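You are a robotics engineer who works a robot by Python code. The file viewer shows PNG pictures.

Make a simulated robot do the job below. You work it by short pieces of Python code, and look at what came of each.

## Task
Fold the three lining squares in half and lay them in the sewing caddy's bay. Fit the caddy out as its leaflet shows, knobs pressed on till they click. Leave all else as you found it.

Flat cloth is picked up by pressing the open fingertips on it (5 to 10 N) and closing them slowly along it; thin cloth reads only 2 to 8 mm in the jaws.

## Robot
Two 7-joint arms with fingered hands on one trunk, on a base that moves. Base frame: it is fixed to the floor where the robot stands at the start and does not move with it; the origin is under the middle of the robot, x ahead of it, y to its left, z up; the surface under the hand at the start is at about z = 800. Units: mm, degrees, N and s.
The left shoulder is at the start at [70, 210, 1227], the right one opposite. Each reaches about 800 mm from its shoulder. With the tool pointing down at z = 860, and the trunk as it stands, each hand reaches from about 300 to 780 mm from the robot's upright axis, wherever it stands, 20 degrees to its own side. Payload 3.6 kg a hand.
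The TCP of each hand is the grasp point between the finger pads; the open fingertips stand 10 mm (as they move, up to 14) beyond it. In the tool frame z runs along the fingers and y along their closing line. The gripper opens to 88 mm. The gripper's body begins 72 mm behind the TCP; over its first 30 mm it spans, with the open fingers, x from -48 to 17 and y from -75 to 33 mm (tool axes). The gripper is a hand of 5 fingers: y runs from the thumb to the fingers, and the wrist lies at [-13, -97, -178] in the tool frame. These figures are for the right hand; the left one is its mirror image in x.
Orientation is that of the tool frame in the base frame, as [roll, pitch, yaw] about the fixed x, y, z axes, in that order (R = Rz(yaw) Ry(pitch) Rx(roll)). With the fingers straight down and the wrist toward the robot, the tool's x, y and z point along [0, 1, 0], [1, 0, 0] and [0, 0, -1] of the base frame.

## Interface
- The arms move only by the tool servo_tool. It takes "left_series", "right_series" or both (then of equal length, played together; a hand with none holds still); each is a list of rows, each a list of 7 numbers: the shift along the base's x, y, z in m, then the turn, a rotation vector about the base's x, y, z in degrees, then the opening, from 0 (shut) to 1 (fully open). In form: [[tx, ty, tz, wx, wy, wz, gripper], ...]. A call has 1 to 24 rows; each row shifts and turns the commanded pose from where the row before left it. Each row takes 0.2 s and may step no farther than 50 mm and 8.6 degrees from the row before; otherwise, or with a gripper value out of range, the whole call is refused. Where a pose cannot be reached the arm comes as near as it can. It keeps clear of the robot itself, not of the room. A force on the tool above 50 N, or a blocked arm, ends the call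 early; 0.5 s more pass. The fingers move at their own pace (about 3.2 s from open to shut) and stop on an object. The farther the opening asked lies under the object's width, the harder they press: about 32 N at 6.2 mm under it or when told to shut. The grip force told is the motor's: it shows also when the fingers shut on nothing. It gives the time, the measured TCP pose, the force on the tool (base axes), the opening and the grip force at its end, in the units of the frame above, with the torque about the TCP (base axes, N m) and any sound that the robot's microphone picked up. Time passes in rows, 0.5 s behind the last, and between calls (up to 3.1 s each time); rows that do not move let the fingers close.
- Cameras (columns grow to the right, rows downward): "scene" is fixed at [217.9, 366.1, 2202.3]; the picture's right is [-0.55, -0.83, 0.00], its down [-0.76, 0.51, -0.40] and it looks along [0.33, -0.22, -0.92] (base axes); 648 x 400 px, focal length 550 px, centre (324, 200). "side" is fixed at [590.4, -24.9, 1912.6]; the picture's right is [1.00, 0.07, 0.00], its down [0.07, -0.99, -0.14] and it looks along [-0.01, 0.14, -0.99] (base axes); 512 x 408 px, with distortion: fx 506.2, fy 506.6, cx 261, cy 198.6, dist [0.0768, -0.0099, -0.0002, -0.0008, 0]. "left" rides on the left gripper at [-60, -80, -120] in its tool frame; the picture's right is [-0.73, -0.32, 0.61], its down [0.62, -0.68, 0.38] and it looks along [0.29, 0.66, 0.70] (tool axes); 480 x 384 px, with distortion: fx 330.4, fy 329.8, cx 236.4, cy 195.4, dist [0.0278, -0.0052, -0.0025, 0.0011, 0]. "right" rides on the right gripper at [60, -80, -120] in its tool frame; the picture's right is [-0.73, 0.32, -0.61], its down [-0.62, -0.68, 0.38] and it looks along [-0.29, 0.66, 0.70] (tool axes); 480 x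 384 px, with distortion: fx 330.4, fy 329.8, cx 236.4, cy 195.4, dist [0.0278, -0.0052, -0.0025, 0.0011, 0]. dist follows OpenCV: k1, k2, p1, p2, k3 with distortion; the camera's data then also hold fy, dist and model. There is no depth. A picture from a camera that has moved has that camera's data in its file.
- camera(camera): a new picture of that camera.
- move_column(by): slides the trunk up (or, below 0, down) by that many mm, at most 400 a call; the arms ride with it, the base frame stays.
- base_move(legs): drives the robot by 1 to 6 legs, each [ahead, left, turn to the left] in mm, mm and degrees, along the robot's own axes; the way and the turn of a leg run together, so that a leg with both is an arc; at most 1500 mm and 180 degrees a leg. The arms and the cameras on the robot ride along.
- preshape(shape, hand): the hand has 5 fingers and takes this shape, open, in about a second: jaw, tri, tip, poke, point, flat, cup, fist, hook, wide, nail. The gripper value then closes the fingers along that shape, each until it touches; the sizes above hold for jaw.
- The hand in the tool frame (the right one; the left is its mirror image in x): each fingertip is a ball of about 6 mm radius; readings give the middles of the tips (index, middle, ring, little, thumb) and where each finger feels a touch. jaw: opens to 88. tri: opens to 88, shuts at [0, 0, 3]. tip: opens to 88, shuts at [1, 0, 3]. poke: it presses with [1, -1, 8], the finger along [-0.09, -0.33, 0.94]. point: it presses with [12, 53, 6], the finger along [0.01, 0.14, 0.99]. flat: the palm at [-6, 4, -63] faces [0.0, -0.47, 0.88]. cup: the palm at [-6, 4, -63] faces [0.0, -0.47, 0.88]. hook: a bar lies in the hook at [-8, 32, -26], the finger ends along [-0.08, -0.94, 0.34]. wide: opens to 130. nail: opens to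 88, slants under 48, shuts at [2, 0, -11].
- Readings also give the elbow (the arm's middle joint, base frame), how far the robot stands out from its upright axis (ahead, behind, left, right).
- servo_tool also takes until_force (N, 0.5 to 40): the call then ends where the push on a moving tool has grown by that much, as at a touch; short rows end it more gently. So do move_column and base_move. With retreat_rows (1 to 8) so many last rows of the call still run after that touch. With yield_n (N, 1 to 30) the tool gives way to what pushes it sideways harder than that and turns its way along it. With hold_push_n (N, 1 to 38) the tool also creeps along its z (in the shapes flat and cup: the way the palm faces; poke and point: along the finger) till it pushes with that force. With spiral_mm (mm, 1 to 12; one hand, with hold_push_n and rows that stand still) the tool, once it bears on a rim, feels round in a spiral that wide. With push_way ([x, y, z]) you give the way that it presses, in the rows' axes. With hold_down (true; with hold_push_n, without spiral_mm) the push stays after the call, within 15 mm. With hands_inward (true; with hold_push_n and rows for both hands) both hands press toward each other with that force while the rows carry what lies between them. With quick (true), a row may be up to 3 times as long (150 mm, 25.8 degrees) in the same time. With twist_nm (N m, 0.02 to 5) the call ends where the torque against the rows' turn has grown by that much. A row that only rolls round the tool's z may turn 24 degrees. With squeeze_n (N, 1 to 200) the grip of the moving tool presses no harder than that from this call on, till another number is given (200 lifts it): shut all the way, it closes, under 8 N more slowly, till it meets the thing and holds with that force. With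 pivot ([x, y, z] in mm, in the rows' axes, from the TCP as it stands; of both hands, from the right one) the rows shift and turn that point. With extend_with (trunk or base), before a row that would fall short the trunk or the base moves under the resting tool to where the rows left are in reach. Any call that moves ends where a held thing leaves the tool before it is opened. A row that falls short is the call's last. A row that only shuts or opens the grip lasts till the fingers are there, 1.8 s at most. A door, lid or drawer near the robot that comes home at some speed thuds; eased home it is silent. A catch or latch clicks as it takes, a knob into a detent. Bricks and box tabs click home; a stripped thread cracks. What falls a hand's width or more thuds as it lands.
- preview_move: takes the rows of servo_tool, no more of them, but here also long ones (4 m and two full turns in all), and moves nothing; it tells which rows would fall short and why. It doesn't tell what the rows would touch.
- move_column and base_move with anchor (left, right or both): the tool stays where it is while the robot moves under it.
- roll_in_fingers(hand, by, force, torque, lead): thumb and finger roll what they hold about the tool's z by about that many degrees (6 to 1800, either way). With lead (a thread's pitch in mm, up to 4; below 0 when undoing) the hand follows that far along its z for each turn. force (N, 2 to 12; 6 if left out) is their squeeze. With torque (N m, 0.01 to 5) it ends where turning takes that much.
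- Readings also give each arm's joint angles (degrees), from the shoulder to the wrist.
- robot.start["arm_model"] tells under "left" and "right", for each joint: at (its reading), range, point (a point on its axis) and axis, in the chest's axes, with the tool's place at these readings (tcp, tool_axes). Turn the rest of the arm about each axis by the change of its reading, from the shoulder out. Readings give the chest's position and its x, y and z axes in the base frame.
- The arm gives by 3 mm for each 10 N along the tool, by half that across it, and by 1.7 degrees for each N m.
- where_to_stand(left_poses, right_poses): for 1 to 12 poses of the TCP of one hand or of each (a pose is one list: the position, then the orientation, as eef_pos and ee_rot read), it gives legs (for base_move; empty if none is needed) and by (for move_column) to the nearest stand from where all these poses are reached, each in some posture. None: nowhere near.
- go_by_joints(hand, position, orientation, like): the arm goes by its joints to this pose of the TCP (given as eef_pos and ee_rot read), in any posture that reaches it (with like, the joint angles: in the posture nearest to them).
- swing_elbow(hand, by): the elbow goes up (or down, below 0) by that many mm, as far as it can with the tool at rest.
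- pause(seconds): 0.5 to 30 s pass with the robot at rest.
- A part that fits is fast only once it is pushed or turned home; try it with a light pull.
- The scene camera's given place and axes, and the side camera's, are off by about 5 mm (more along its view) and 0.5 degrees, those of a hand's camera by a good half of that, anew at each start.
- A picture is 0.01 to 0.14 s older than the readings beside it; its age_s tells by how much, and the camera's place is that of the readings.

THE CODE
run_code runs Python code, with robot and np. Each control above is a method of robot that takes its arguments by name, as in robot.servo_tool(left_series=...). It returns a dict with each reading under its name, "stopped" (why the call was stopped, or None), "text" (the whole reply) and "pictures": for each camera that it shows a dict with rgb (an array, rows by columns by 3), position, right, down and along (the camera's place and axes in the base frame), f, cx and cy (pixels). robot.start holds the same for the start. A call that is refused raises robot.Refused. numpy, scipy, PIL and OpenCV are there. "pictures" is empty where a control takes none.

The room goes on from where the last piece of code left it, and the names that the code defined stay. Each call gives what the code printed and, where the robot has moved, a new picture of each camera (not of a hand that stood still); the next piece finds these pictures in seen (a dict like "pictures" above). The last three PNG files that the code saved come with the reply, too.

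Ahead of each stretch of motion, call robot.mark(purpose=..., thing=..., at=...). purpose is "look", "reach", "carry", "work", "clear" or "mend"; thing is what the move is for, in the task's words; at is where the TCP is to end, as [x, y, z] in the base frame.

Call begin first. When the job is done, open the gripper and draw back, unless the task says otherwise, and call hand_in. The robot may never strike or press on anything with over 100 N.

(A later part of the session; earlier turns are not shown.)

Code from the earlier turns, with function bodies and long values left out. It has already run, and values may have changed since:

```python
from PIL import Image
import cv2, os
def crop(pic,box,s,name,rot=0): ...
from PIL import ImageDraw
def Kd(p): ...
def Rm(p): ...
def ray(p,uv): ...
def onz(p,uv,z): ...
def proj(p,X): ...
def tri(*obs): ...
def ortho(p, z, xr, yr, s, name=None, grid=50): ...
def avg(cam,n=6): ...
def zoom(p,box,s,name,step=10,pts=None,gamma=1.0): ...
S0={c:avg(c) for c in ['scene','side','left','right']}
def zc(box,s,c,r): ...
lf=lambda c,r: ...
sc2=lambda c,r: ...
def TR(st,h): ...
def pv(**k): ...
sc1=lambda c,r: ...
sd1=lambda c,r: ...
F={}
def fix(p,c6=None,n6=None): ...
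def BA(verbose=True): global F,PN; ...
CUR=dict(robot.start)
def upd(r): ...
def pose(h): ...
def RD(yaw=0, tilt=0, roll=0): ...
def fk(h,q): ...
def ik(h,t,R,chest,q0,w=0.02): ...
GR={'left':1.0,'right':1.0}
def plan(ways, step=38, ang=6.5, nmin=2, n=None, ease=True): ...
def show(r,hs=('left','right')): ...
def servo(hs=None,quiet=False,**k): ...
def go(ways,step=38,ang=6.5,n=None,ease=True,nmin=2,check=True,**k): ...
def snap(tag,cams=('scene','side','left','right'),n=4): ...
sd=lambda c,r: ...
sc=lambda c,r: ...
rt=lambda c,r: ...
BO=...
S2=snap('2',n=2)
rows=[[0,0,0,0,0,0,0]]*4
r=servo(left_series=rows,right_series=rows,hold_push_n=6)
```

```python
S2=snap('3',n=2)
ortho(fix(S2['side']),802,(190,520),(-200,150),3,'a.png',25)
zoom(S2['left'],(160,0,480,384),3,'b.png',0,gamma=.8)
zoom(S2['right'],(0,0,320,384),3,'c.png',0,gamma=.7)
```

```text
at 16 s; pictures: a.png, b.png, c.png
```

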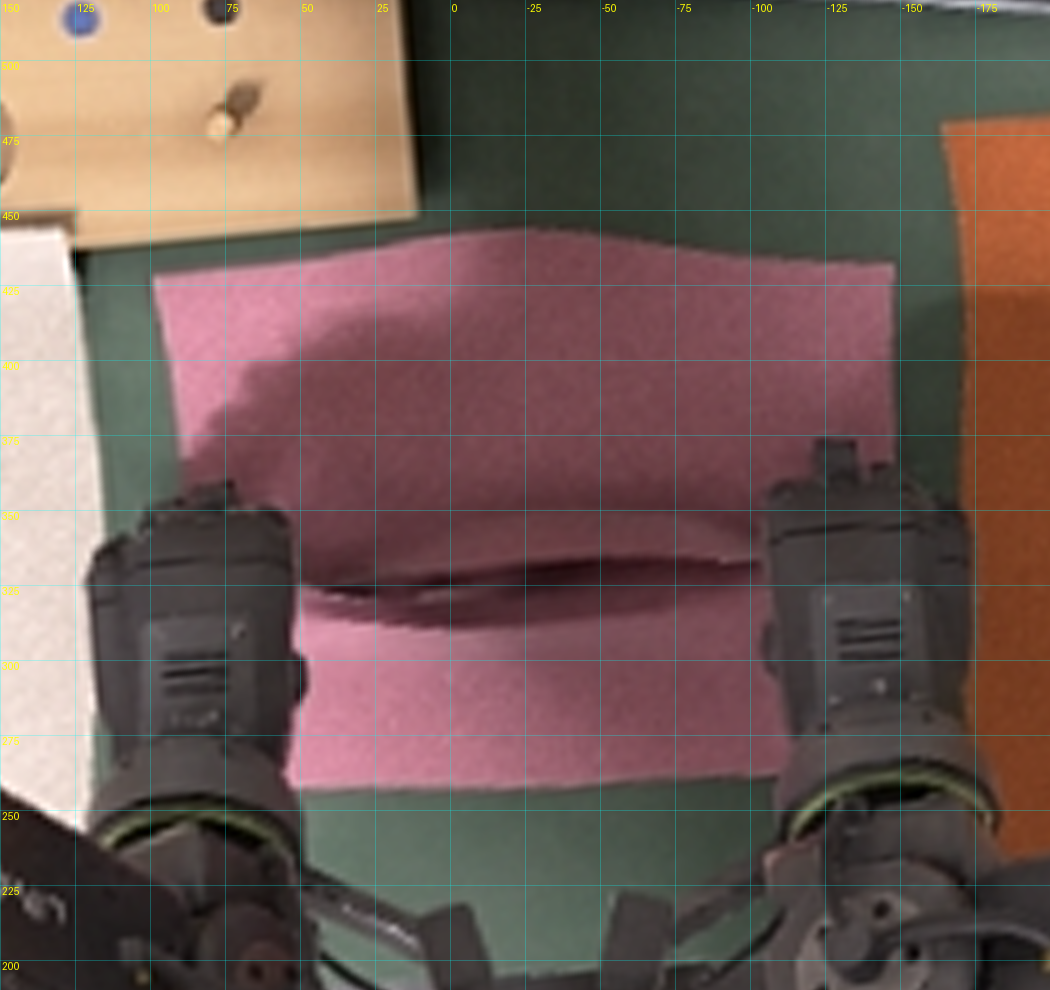

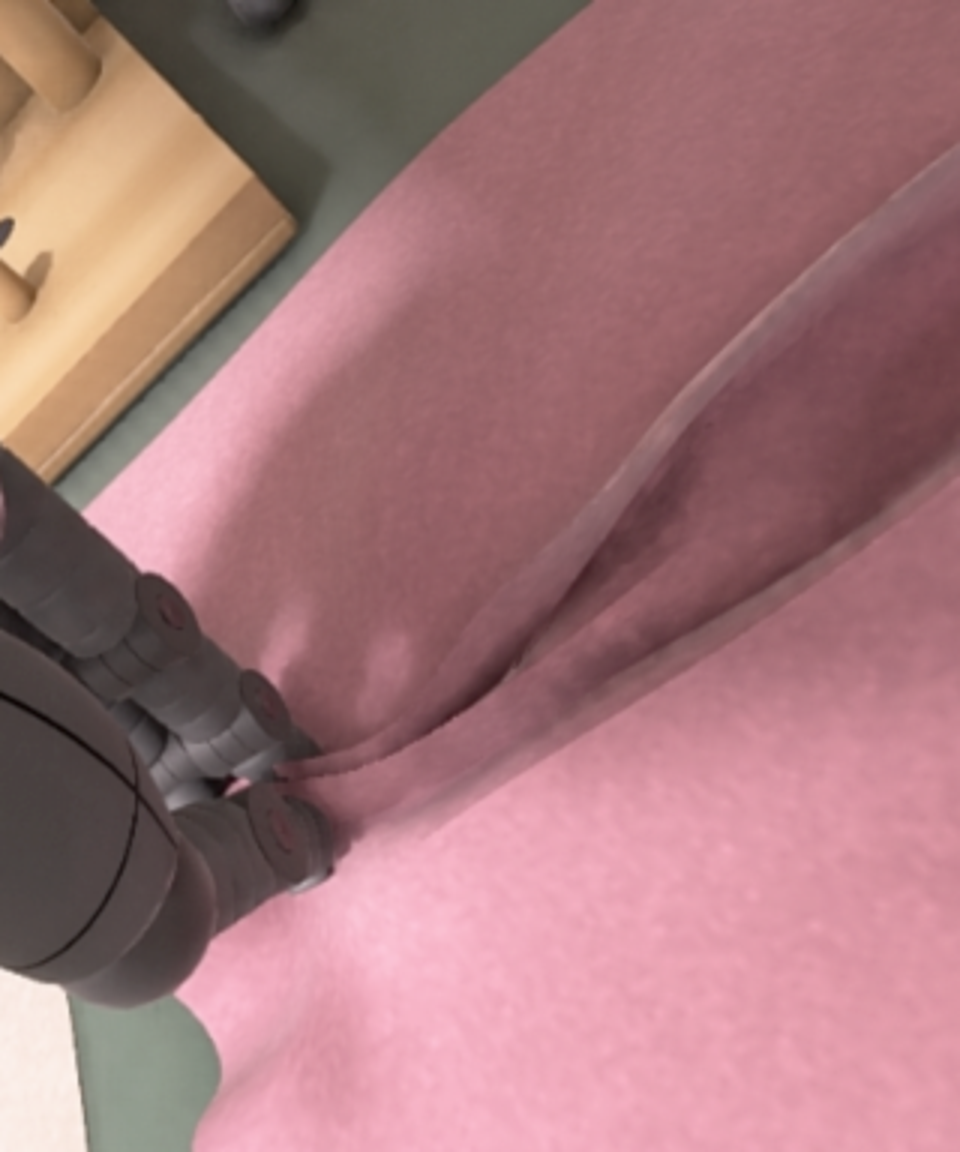

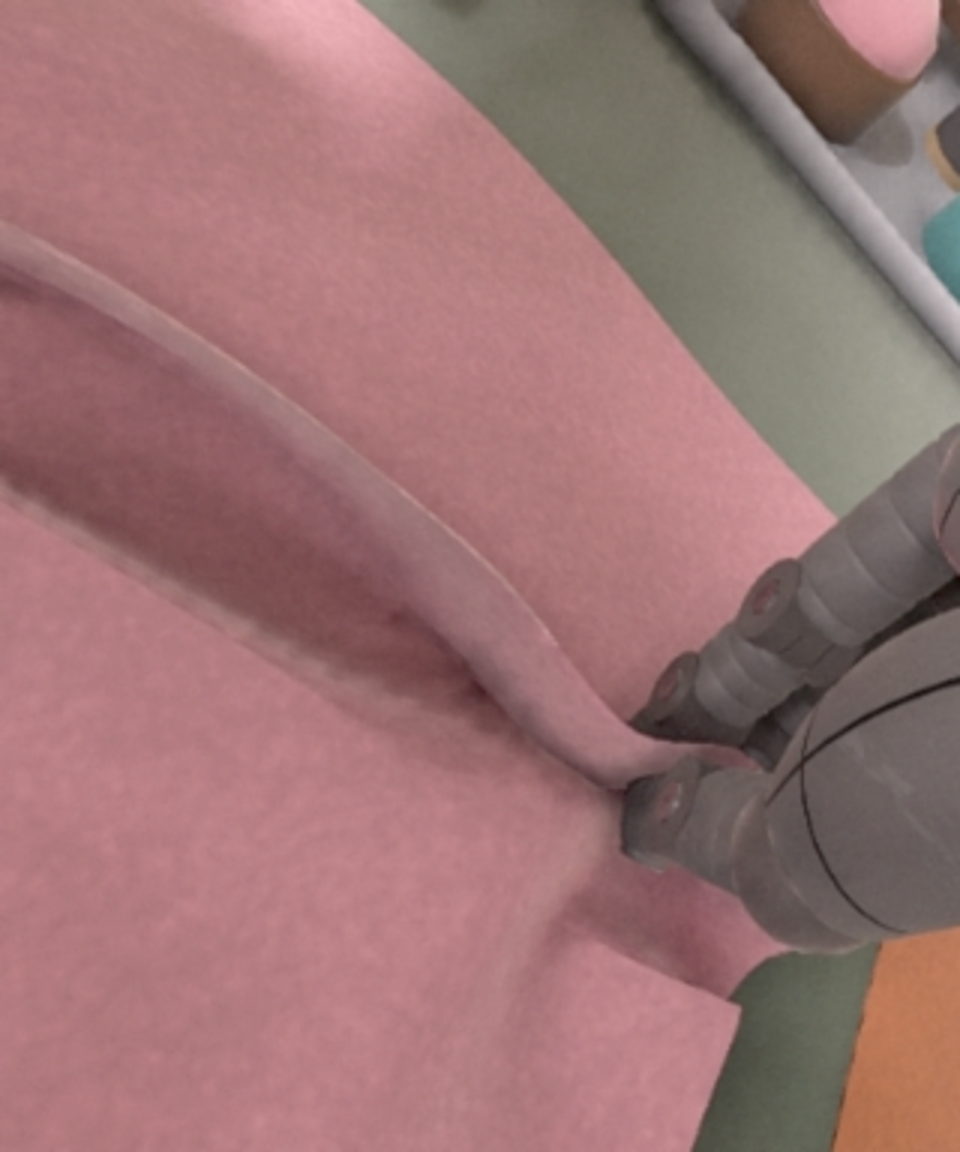

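```python
robot.mark(purpose='work',thing='pink lining square',at=[385,68,955])
r=go({'left':[((342,63,870),None,0),((385,68,955),RD(4,1),0)],
      'right':[((351,-118,870),None,0),((397,-114,955),RD(4,1),0)]},step=18)
print(CUR['left_fingertips'],CUR['right_fingertips'])
```

```text
t 18.5 stopped: None chest [3.3, -0.6, 1228.6] base [3.8, 0.1, 0.0]
  left [385.9, 67.8, 952.9] [179.0, 0.3, 94.0] F [0.0, -0.5, -0.3] M [-0.01, -0.01, -0.01] w 0.0 gf 31.7 elb [353.0, 274.0, 1332.0] q [114.0, 15.8, -135.8, 137.7, 43.4, -72.5, 139.2]
  right [397.0, -114.2, 953.2] [179.2, 0.1, 93.8] F [-0.2, -0.2, 0.5] M [0.06, 0.03, 0.03] w 0.0 gf 31.6 elb [315.0, -395.0, 1258.0] q [100.9, 41.3, -125.8, 140.3, 33.2, -74.9, 110.1]
   left joints allow a turn about the tool's z of : [70.0, -50.0]
   right joints allow a turn about the tool's z of : [70.0, -60.0]
[[-5.8, 0.3, 2.9], [9.4, -3.0, 2.9], [23.1, -3.0, 1.0], [36.4, 0.2, -10.3], [-1.7, -9.0, 1.5]] [[6.0, 2.7, 3.4], [-8.9, 2.7, 3.0], [-23.2, -1.2, 1.0], [-36.2, -0.9, -10.5], [-1.6, -5.5, 1.8]]
at 19 s; pictures: scene, right, left, side
```

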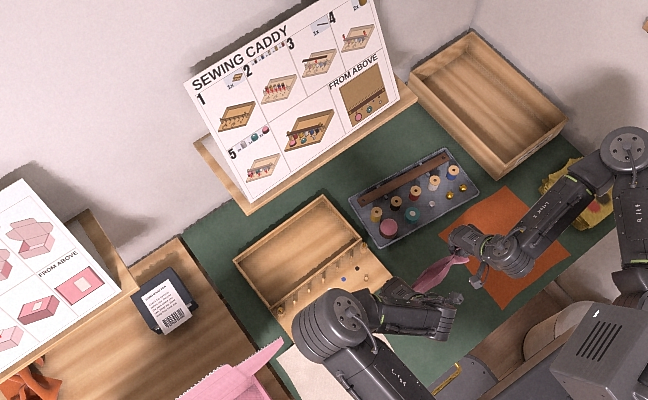

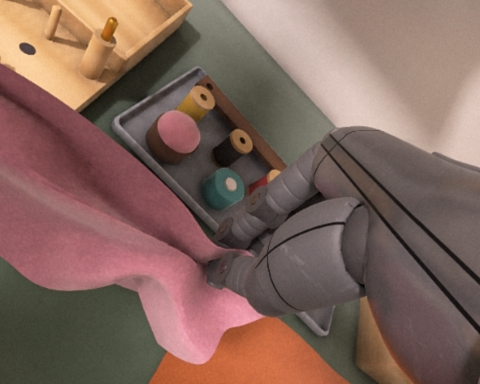

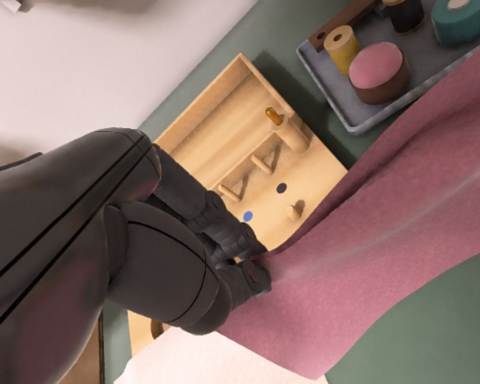

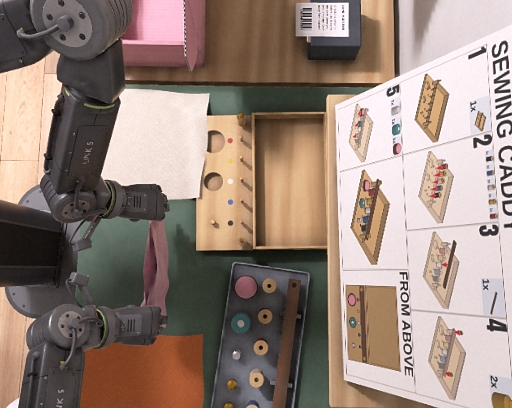

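```python
S4=snap('4',n=3)
im1=zoom(S4['side'],(120,190,200,350),6,None,10,gamma=.7); im2=zoom(S4['scene'],(380,220,490,330),8.7,None,10,gamma=.7)
def cat(ims,name):
    W=sum(i.width for i in ims); H=max(i.height for i in ims); o=Image.new('RGB',(W,H)); x=0
    for i in ims: o.paste(i,(x,0)); x+=i.width
    o.save(name)
cat([im1,im2],'a.png')
zoom(S4['left'],(160,20,480,384),3,'b.png',20,gamma=.8)
zoom(S4['right'],(0,0,340,384),3,'c.png',20,gamma=.7)
```

```text
at 20 s; pictures: a.png, b.png, c.png
```

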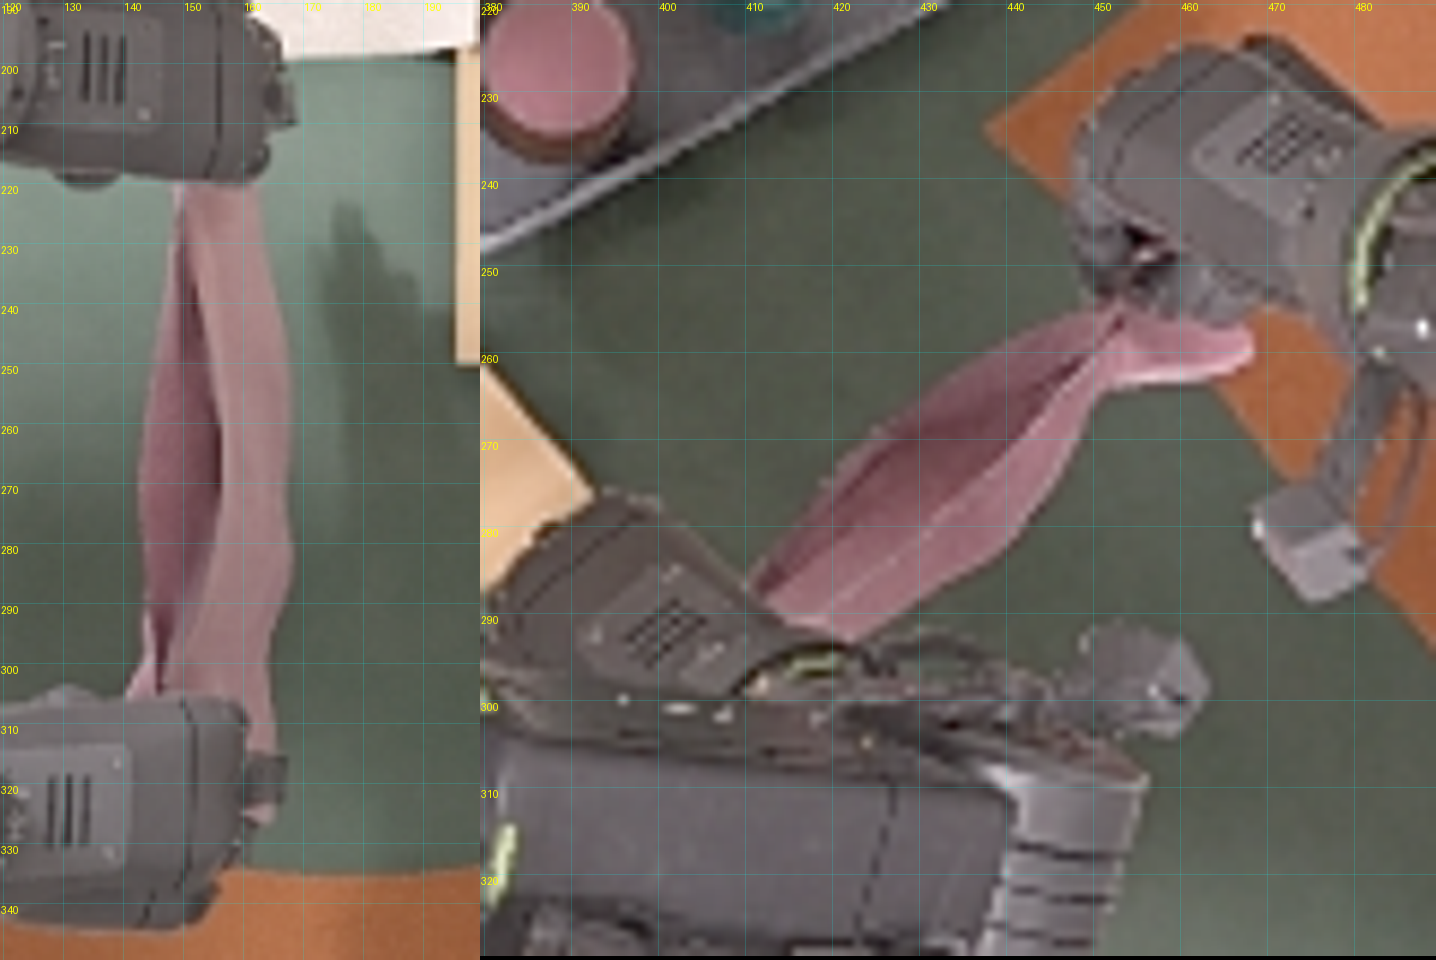

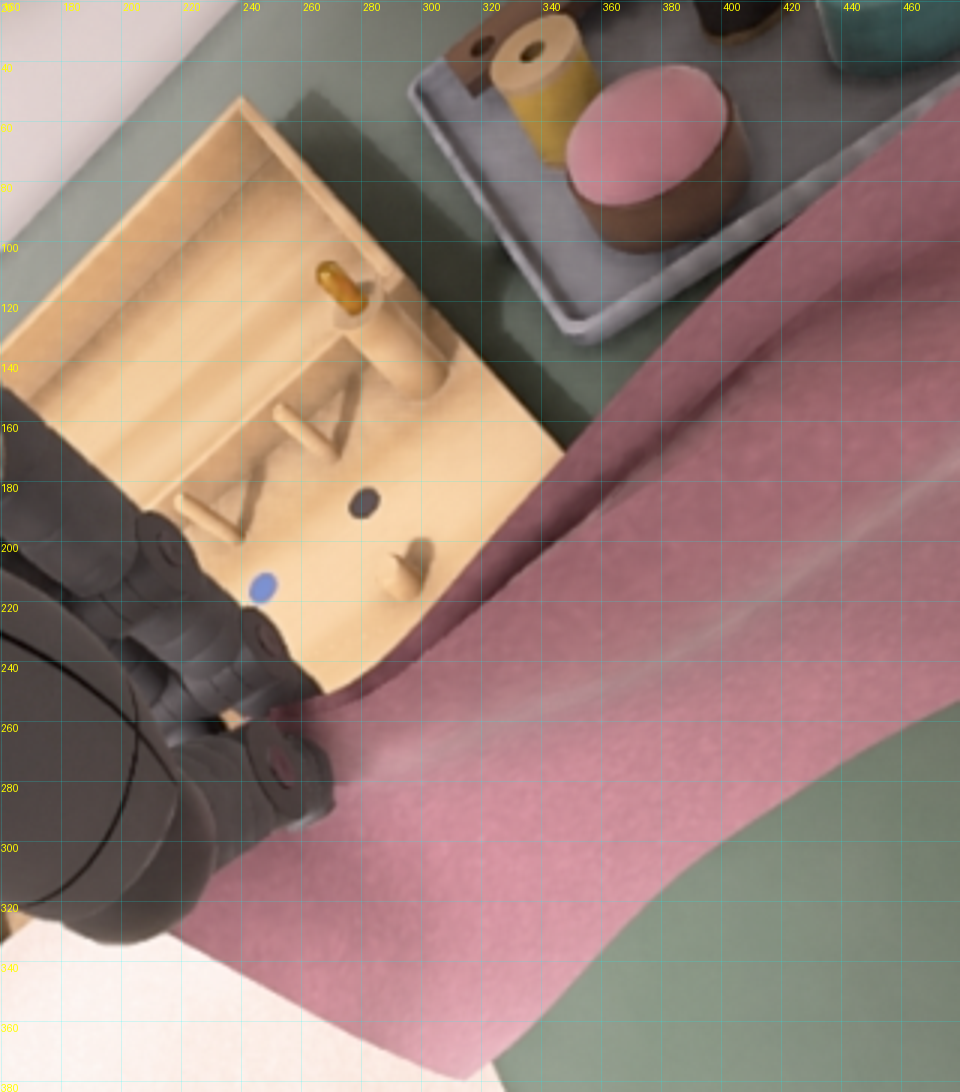

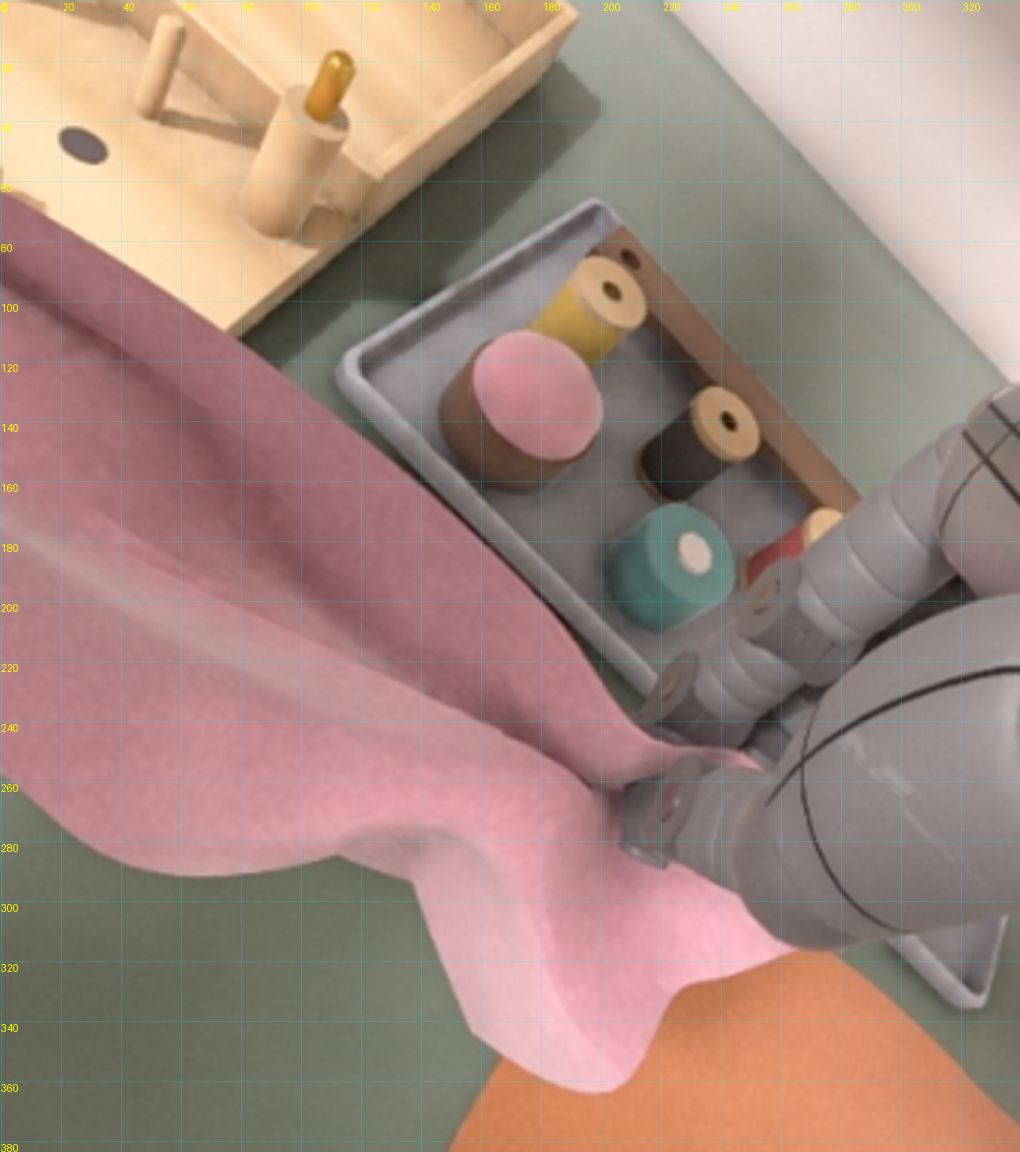

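```python
lf=lambda c,r: zc((160,20),3,c,r); rt=lambda c,r: zc((0,0),3,c,r)
BO+=[('left4','black',lf(364,503),.4),('left4','blue',lf(263,588),.4),('left4','spY',lf(533,51),.4),('left4','barL',lf(483,46),.5),('left4','bayFR',lf(241,97),.8),
('right4','black',rt(83,146),.4),('right4','spY',rt(612,291),.4),('right4','spK',rt(729,421),.4),('right4','tape',rt(694,553),.4),('right4','barL',rt(630,258),.5),('right4','bayFR',rt(579,14),.8)]
X=BA()
for k in('spY','spK','spR','spW','tape','barL','barR','red','black','bayFR'): print(k,X[k])
L4,R4,C4,D4=[fix(S4[c]) for c in('left','right','scene','side')]
def onx(p,uv,x):
    o,v=ray(p,uv); return o+v*(x-o[0])/v[0]
for x in (365,375,385): print('NL corner',onx(L4,(315,379),x),' mid',onx(L4,(479,253),x))
for uv in [(157,343),(200,363),(137,293),(60,291)]:
    for uv2 in [(467,260),(451,264),(441,281)]:
        print(uv,uv2,*tri((R4,uv),(C4,uv2)))
print('far edge',[onx(D4,(167,v),x) for v in (250,280) for x in (400,405,410)])
```

```text
cost 11.251375828272222 247
scene [-2.23, -1.05, 4.81, 0.07, 0.27, -0.21]
side [-0.18, -0.4, -6.19, -0.05, -0.16, 0.35]
left [0.36, -1.38, 1.7, -0.16, 0.09, 0.06]
right [0.76, -1.0, 1.96, 0.1, 0.0, 0.09]
spY [612.5 -52.3 846.6]
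spK [ 608.1 -114.6  846.7]
spR [ 604.1 -177.1  846.4]
spW [ 599.8 -239.4  846.5]
tape [ 558.3 -133.8  833.4]
barL [665.6 -47.5 824.6]
barR [ 648.9 -313.5  823.4]
red [503.7 257.7 820.9]
black [519.4  74.7 820.9]
bayFR [737.7  36.4 840.4]
NL corner [365.  137.1 772.7]  mid [365.  -15.1 877.4]
NL corner [375.  161.5 718.4]  mid [375.  -18.4 842.2]
NL corner [385.  185.9 664.1]  mid [385.  -21.6 807. ]
(157, 343) (467, 260) [ 364.8 -128.4  916.5] [9.7 9.7]
(157, 343) (451, 264) [ 391.  -143.   824.7] [8.9 8.9]
(157, 343) (441, 281) [348.2 -64.9 975.5] [29.8 29.8]
(200, 363) (467, 260) [ 364.2 -136.1  926.7] [1.4 1.4]
(200, 363) (451, 264) [ 362.3 -100.4  962.7] [20.2 20.2]
(200, 363) (441, 281) [ 319.8  -14.5 1109.5] [30.4 30.4]
(137, 293) (467, 260) [ 348.4  -88.5 1007.8] [14.9 14.9]
(137, 293) (451, 264) [ 379.7 -100.9  908.5] [2.3 2.3]
(137, 293) (441, 281) [367.3 -76.2 914.4] [21.6 21.6]
(60, 291) (467, 260) [ 331.9  -68.1 1071.1] [18.5 18.5]
(60, 291) (451, 264) [359.  -73.8 965.3] [16.5 16.5]
(60, 291) (441, 281) [367.6 -70.9 868.9] [2.7 2.7]
far edge [array([400. ,   4. , 879.2]), array([405. ,   3.3, 906.5]), array([410. ,   2.5, 933.8]), array([400. , -56.8, 844.1]), array([405. , -56. , 872.3]), array([410. , -55.1, 900.6])]
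at 20 s; pictures: none, as the robot has not moved
```

```python
SC=fix(S0['scene']);SD=fix(S0['side'])
for z in (150,200,250,300):
    print(z,[onz(SC,uv,z)[:2] for uv in [(464,356),(480,361),(498,380)]],[onz(SD,uv,z)[:2] for uv in [(57,181),(81,183),(73,319),(33,318),(5,286)]])
d=F['red']-F['black']; CY=np.degrees(np.arctan2(-d[0],d[1])); print('caddy yaw',CY)
EU=np.array([np.cos(np.radians(CY)),np.sin(np.radians(CY)),0]); EV=np.array([-EU[1],EU[0],0])
W0=F['white'].copy(); W0[2]=0
def loc(X): return np.array([(X-W0)@EU,(X-W0)@EV,X[2]])
def wd(u,v,z): return W0+u*EU+v*EV+np.array([0,0,z])
for k in('red','yellow','white','blue','black','well2','bayNL','bayNR','bayFL','bayFR','postL','postR','shelfL'): print(k,loc(F[k]))
for by,cz in((100,1228),(130,1228),(130,1190),(150,1228)):
  for u,z in((0,935),(170,822)):
    for h,v in(('left',91),('right',-91)):
        q,e,pts=ik(h,wd(u,v,z),RD(CY),np.array([3,by,cz]),np.array(CUR[h+'_joint angles'])); print(by,cz,u,h,q.round(0),round(e,1),pts[3])
zoom(S4['side'],(0,0,200,408),3,'a.png',20,gamma=.6)
```

```text
150 [array([ 178.9, -199.7]), array([ 133.4, -236.3]), array([  47.7, -246.9])] [array([-137.9,  237.2]), array([-55.2, 236.4]), array([ -21.9, -226.2]), array([-153. , -230.8]), array([-260. , -132.3])]
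200 [array([ 180. , -185.9]), array([ 135.5, -221.6]), array([  51.9, -231.9])] [array([-117.4,  229.8]), array([-36.9, 229. ]), array([  -4.6, -220.5]), array([-132., -225.]), array([-235.9, -129.3])]
250 [array([ 181. , -172.1]), array([ 137.7, -206.9]), array([  56.2, -216.9])] [array([-96.8, 222.3]), array([-18.7, 221.6]), array([  12.7, -214.9]), array([-111. , -219.2]), array([-211.9, -126.3])]
300 [array([ 182.1, -158.2]), array([ 139.8, -192.2]), array([  60.4, -202. ])] [array([-76.2, 214.9]), array([ -0.4, 214.2]), array([  30. , -209.2]), array([ -90. , -213.4]), array([-187.9, -123.3])]
caddy yaw 4.907686585506204
red [  0.1  91.7 820.9]
yellow [ -0.   45.8 820.9]
white [  0.    0.  820.9]
blue [  0.1 -46.  820.9]
black [  0.1 -91.9 820.9]
well2 [-37.8  -0.6 820.8]
bayNL [ 49.9 148.6 843.8]
bayNR [  50.6 -148.4  849.2]
bayFL [214.1 148.7 839.7]
bayFR [ 214.4 -148.7  840.4]
postL [ 25.2 132.2 883.7]
postR [  26.1 -133.2  884.3]
shelfL [ 173.9   85.1 1125.7]
100 1228 0 left [ 116.   29. -147.  118.   41.  -49.  119.] 0.0 [ 328.6  443.6 1328.3]
100 1228 0 right [  96.   22. -118.  106.   46.  -62.   98.] 0.0 [ 364.6 -200.3 1243.5]
100 1228 170 left [  86.   15. -138.   56.   67.  -26.   80.] 0.1 [ 368.6  370.6 1184.1]
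100 1228 170 right [  69.   -8. -103.   21.   65.  -36.   44.] 0.3 [ 347.7  -43.1 1113.7]
130 1228 0 left [ 115.   24. -145.  117.   44.  -50.  121.] 0.0 [ 340.4  448.  1328.4]
130 1228 0 right [  97.   26. -120.  109.   45.  -60.   97.] 0.0 [ 355.6 -195.4 1248.4]
130 1228 170 left [  84.   12. -136.   55.   66.  -29.   81.] 0.1 [ 370.8  384.1 1179. ]
130 1228 170 right [  71.    0. -108.   33.   64.  -35.   50.] 0.1 [ 358.   -55.3 1121.9]
130 1190 0 left [ 120.   26. -143.  119.   50.  -51.  115.] 0.0 [ 325.9  457.5 1314.7]
130 1190 0 right [ 101.   28. -118.  111.   50.  -62.   94.] 0.0 [ 350.3 -202.5 1231.4]
130 1190 170 left [  90.   15. -135.   61.   67.  -32.   81.] 0.1 [ 371.9  397.8 1171.3]
130 1190 170 right [  77.    5. -110.   44.   63.  -40.   55.] 0.1 [ 368.2  -80.2 1112.7]
150 1228 0 left [ 114.   21. -142.  115.   46.  -52.  121.] 0.0 [ 346.8  453.8 1325.2]
150 1228 0 right [  98.   30. -121.  110.   44.  -59.   96.] 0.0 [ 348.3 -191.7 1251.4]
150 1228 170 left [  84.   10. -135.   53.   66.  -31.   81.] 0.1 [ 371.6  392.3 1174.7]
150 1228 170 right [  72.    4. -110.   37.   64.  -35.   52.] 0.1 [ 360.8  -55.9 1126.5]
at 20 s; pictures: a.png
```

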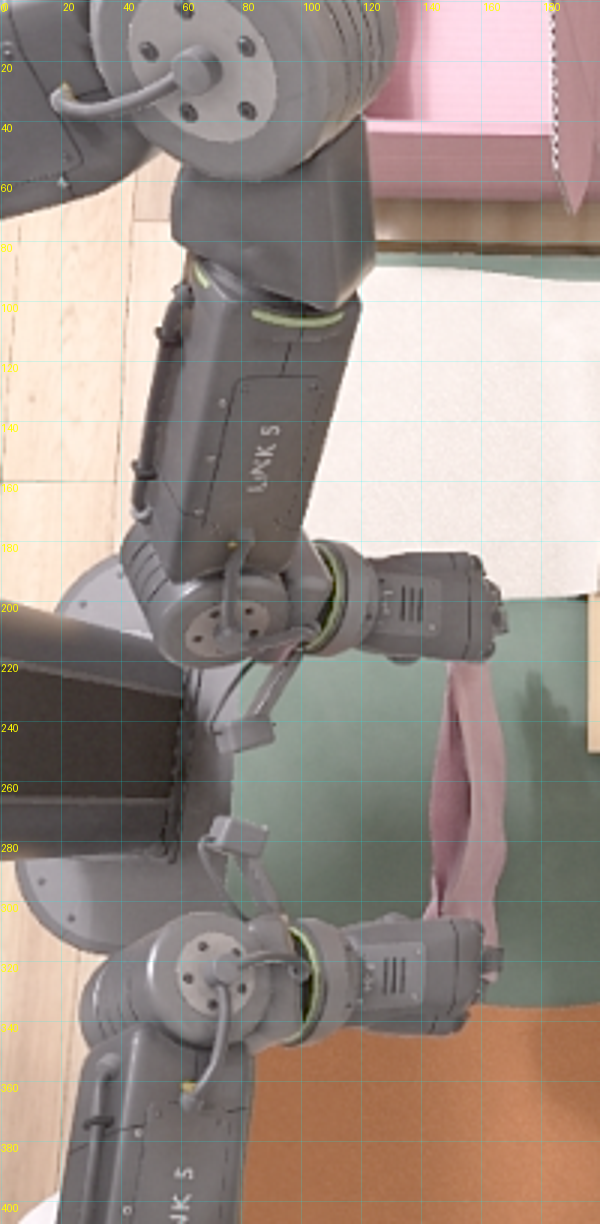

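```python
robot.mark(purpose='carry',thing='pink lining square',at=wd(165,91,824).tolist())
r=upd(robot.base_move(legs=[[4,85,6]])); show(r)
def both(pts,hw=91,tilt=1,g=0):
    return {h:[(wd(p[0],s*hw,p[1]),RD(CY,p[2] if len(p)>2 else tilt),p[3] if len(p)>3 else g) for p in pts] for h,s in(('left',1),('right',-1))}
if r['stopped'] is None:
    r=go(both([(-45,940),(10,925),(45,916),(72,902)]),step=22)
```

```text
t 21.8 stopped: None chest [3.2, 84.5, 1228.6] base [-3.2, 85.0, 5.5]
  left [376.5, 191.9, 952.9] [179.1, 0.0, 99.9] F [-0.3, -0.7, -0.2] M [0.04, -0.04, 0.02] w 0.0 gf 31.9 elb [323.0, 394.0, 1332.0] q [114.0, 15.6, -135.6, 137.6, 43.8, -72.6, 138.9]
  right [406.7, 12.4, 952.5] [179.2, 0.0, 99.7] F [0.4, -0.1, 0.4] M [0.04, 0.09, 0.04] w 0.0 gf 31.8 elb [354.0, -275.0, 1258.0] q [100.8, 41.3, -125.8, 140.3, 33.1, -74.9, 110.1]
t 25.0 stopped: None chest [4.0, 86.5, 1228.5] base [-3.2, 85.0, 5.5]
  left [575.6, 264.5, 901.8] [178.9, 0.3, 94.9] F [-0.4, -0.4, -0.2] M [0.0, -0.06, 0.03] w 0.0 gf 32.4 elb [313.0, 460.0, 1235.0] q [94.8, 29.3, -124.7, 94.2, 44.9, -47.9, 92.0]
  right [590.1, 83.3, 901.7] [179.1, 0.3, 95.0] F [-0.6, 0.6, 0.6] M [-0.04, -0.02, -0.01] w 0.0 gf 31.5 elb [394.0, -175.0, 1223.0] q [91.8, 21.6, -120.2, 91.2, 46.2, -55.2, 94.7]
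   left joints allow a turn about the tool's z of : [30.0, -90.0]
   right joints allow a turn about the tool's z of : [80.0, -40.0]
at 25 s; pictures: scene, right, left, side
```

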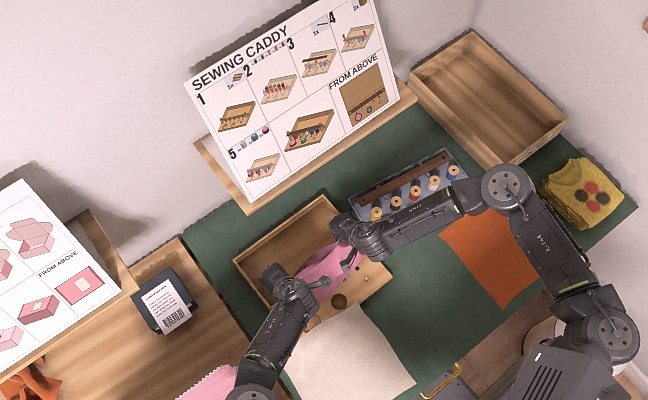

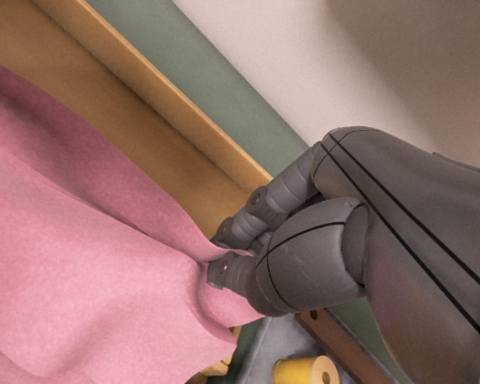

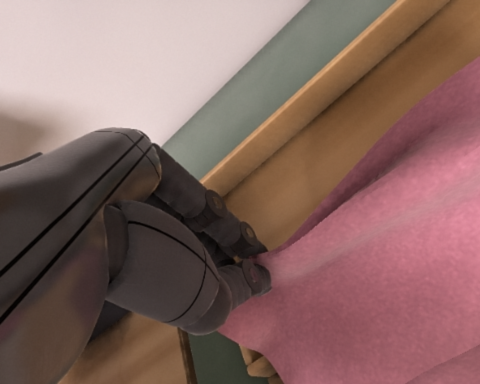

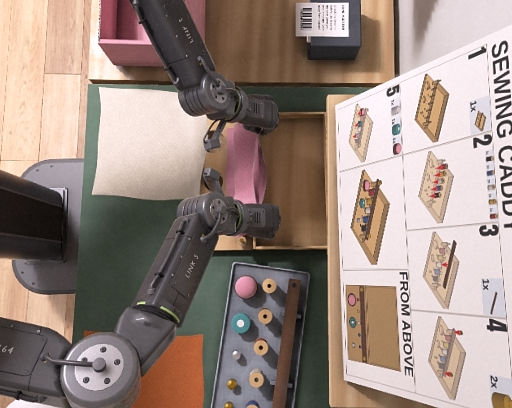

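```python
robot.mark(purpose='carry',thing='pink lining square',at=wd(167,91,824).tolist())
r=go(both([(105,876),(135,851),(155,834),(168,825)]),step=16)
def bayview(tag,name='a.png'):
    S=snap(tag,('scene','side'),3); ims=[]
    for c in('side','scene'):
        p=fix(S[c]); s=3.0
        us=np.arange(235,-10,-1/s); vs=np.arange(165,-165,-1/s); V,U=np.meshgrid(vs,us)
        X=W0+U.reshape(-1,1)*EU+V.reshape(-1,1)*EV+[0,0,818]
        uv=proj(p,X).astype(np.float32)
        im=Image.fromarray(cv2.remap(np.ascontiguousarray(p['rgb']),uv[:,0].reshape(U.shape),uv[:,1].reshape(U.shape),cv2.INTER_CUBIC))
        d=ImageDraw.Draw(im,'RGBA')
        for u in range(0,235,25): d.line([(0,(235-u)*s),(im.width,(235-u)*s)],fill=(0,255,255,50)); d.text((2,(235-u)*s),str(u),fill=(255,255,0,255))
        for v in range(-150,165,25): d.line([((165-v)*s,0),((165-v)*s,im.height)],fill=(0,255,255,50)); d.text(((165-v)*s+2,2),str(v),fill=(255,255,0,255))
        ims.append(im)
    cat(ims,name); return S
S5=bayview('5')
```

```text
t 28.1 stopped: stopped in row 9 (left hand): the arm was blocked (forearm on something outside); the commanded pose is now the measured one chest [3.1, 84.1, 1227.0] base [-3.2, 85.2, 5.5]
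  left [663.3, 264.5, 845.1] [178.5, -0.3, 94.8] F [0.2, -0.4, 0.3] M [0.03, 0.06, 0.03] w 0.0 gf 32.0 elb [341.0, 384.1, 1180.0] q [84.3, 14.0, -126.3, 57.8, 60.1, -32.9, 74.5]
  right [674.0, 88.4, 835.0] [178.7, -0.2, 95.0] F [0.3, 0.6, 0.4] M [-0.07, 0.06, -0.02] w 0.0 gf 32.1 elb [391.0, -111.0, 1156.0] q [79.2, 9.7, -118.2, 54.8, 54.4, -39.7, 76.3]
   left joints allow a turn about the tool's z of : [10.0, -50.0]
   right joints allow a turn about the tool's z of : [40.0, -20.0]
   the left forearm leant on something, up to 57 N : 
   hardest press of base, trunk or arm so far : 56 N
   stops so far : 1
   stopped in row 9 (left hand) : the arm was blocked (forearm on something outside); the commanded pose is now the measured one
at 28 s; hardest press of base, trunk or arm so far: 56 N; pictures: scene, right, left, side, a.png
```

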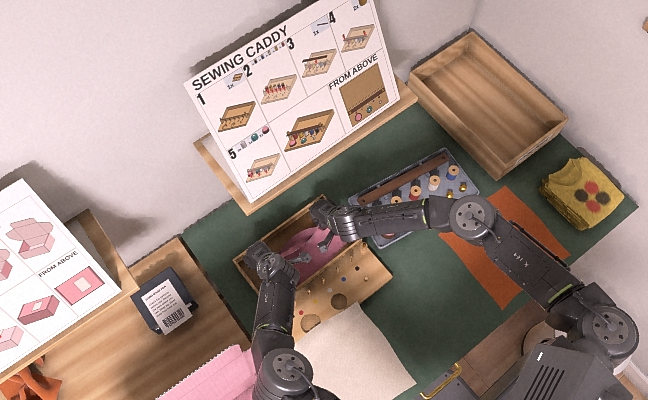

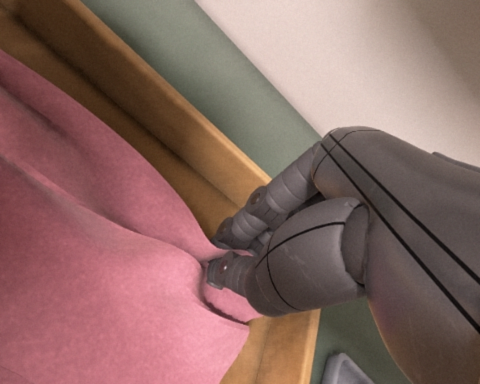

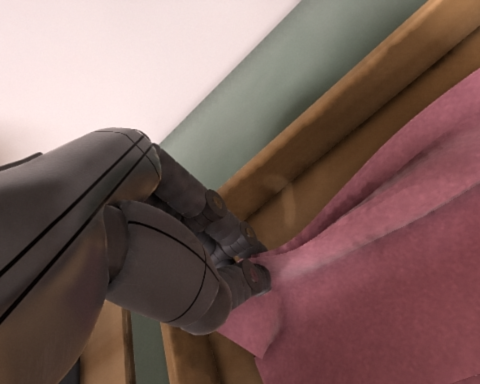

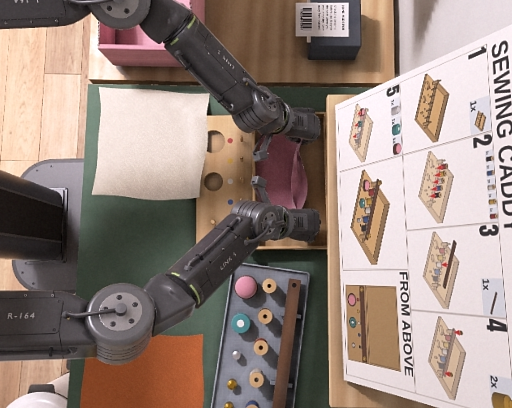

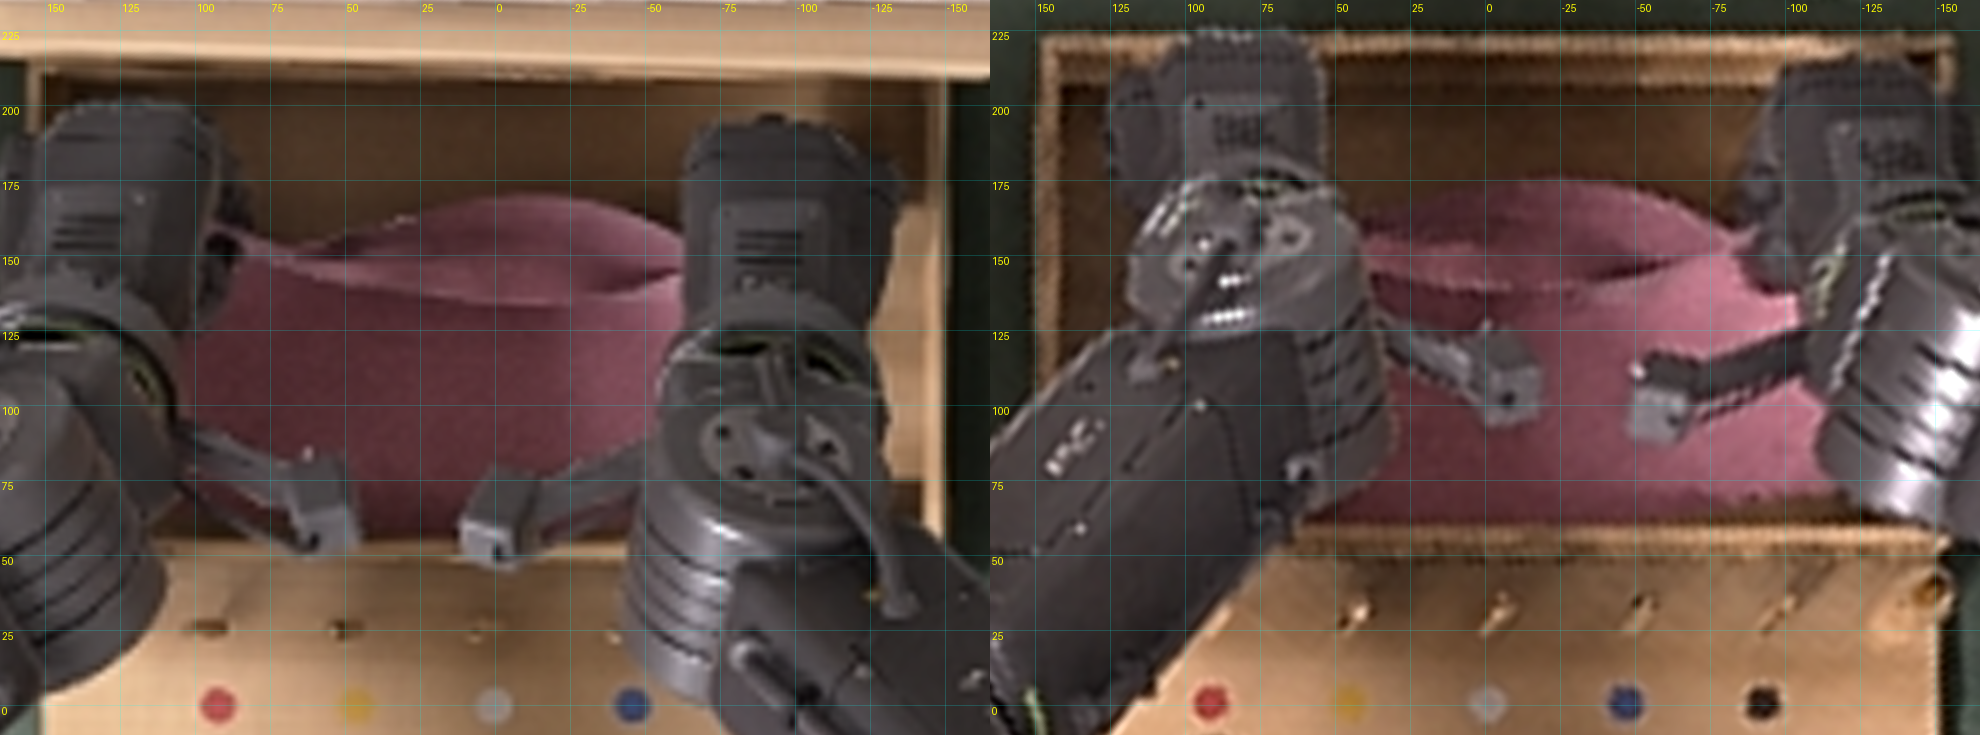

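```python
a=[zoom(p,(90,0,220,90),6,None,10) for p in (S4['side'],S5['side'])]; cat(a,'a.png')
a=[zoom(p,(160,320,300,400),6,None,10) for p in (S4['scene'],S5['scene'])]; cat(a,'b.png')
def arm_pts(h,q=None):
    q=CUR[h+'_joint angles'] if q is None else q
    A=np.array(CUR['chest axes']).T; t,R,pts=fk(h,q); return pts@A.T+np.array(CUR['chest position']), A@t+np.array(CUR['chest position'])
print(arm_pts('left'))
zoom(S4['left'],(0,200,200,384),4,'c.png',20)
```

```text
(array([[  55. ,  231.3, 1227.6],
       [  48.1,  298.8, 1227.8],
       [ 134.2,  330.2, 1219. ],
       [ 341.3,  381.3, 1180.7],
       [ 424.4,  358.3, 1134.9],
       [ 559.2,  266.6, 1022.5],
       [ 593.4,  269.7,  979.5]]), array([661.8, 263.9, 847.4]))
at 28 s; hardest press of base, trunk or arm so far: 56 N; pictures: a.png, b.png, c.png
```

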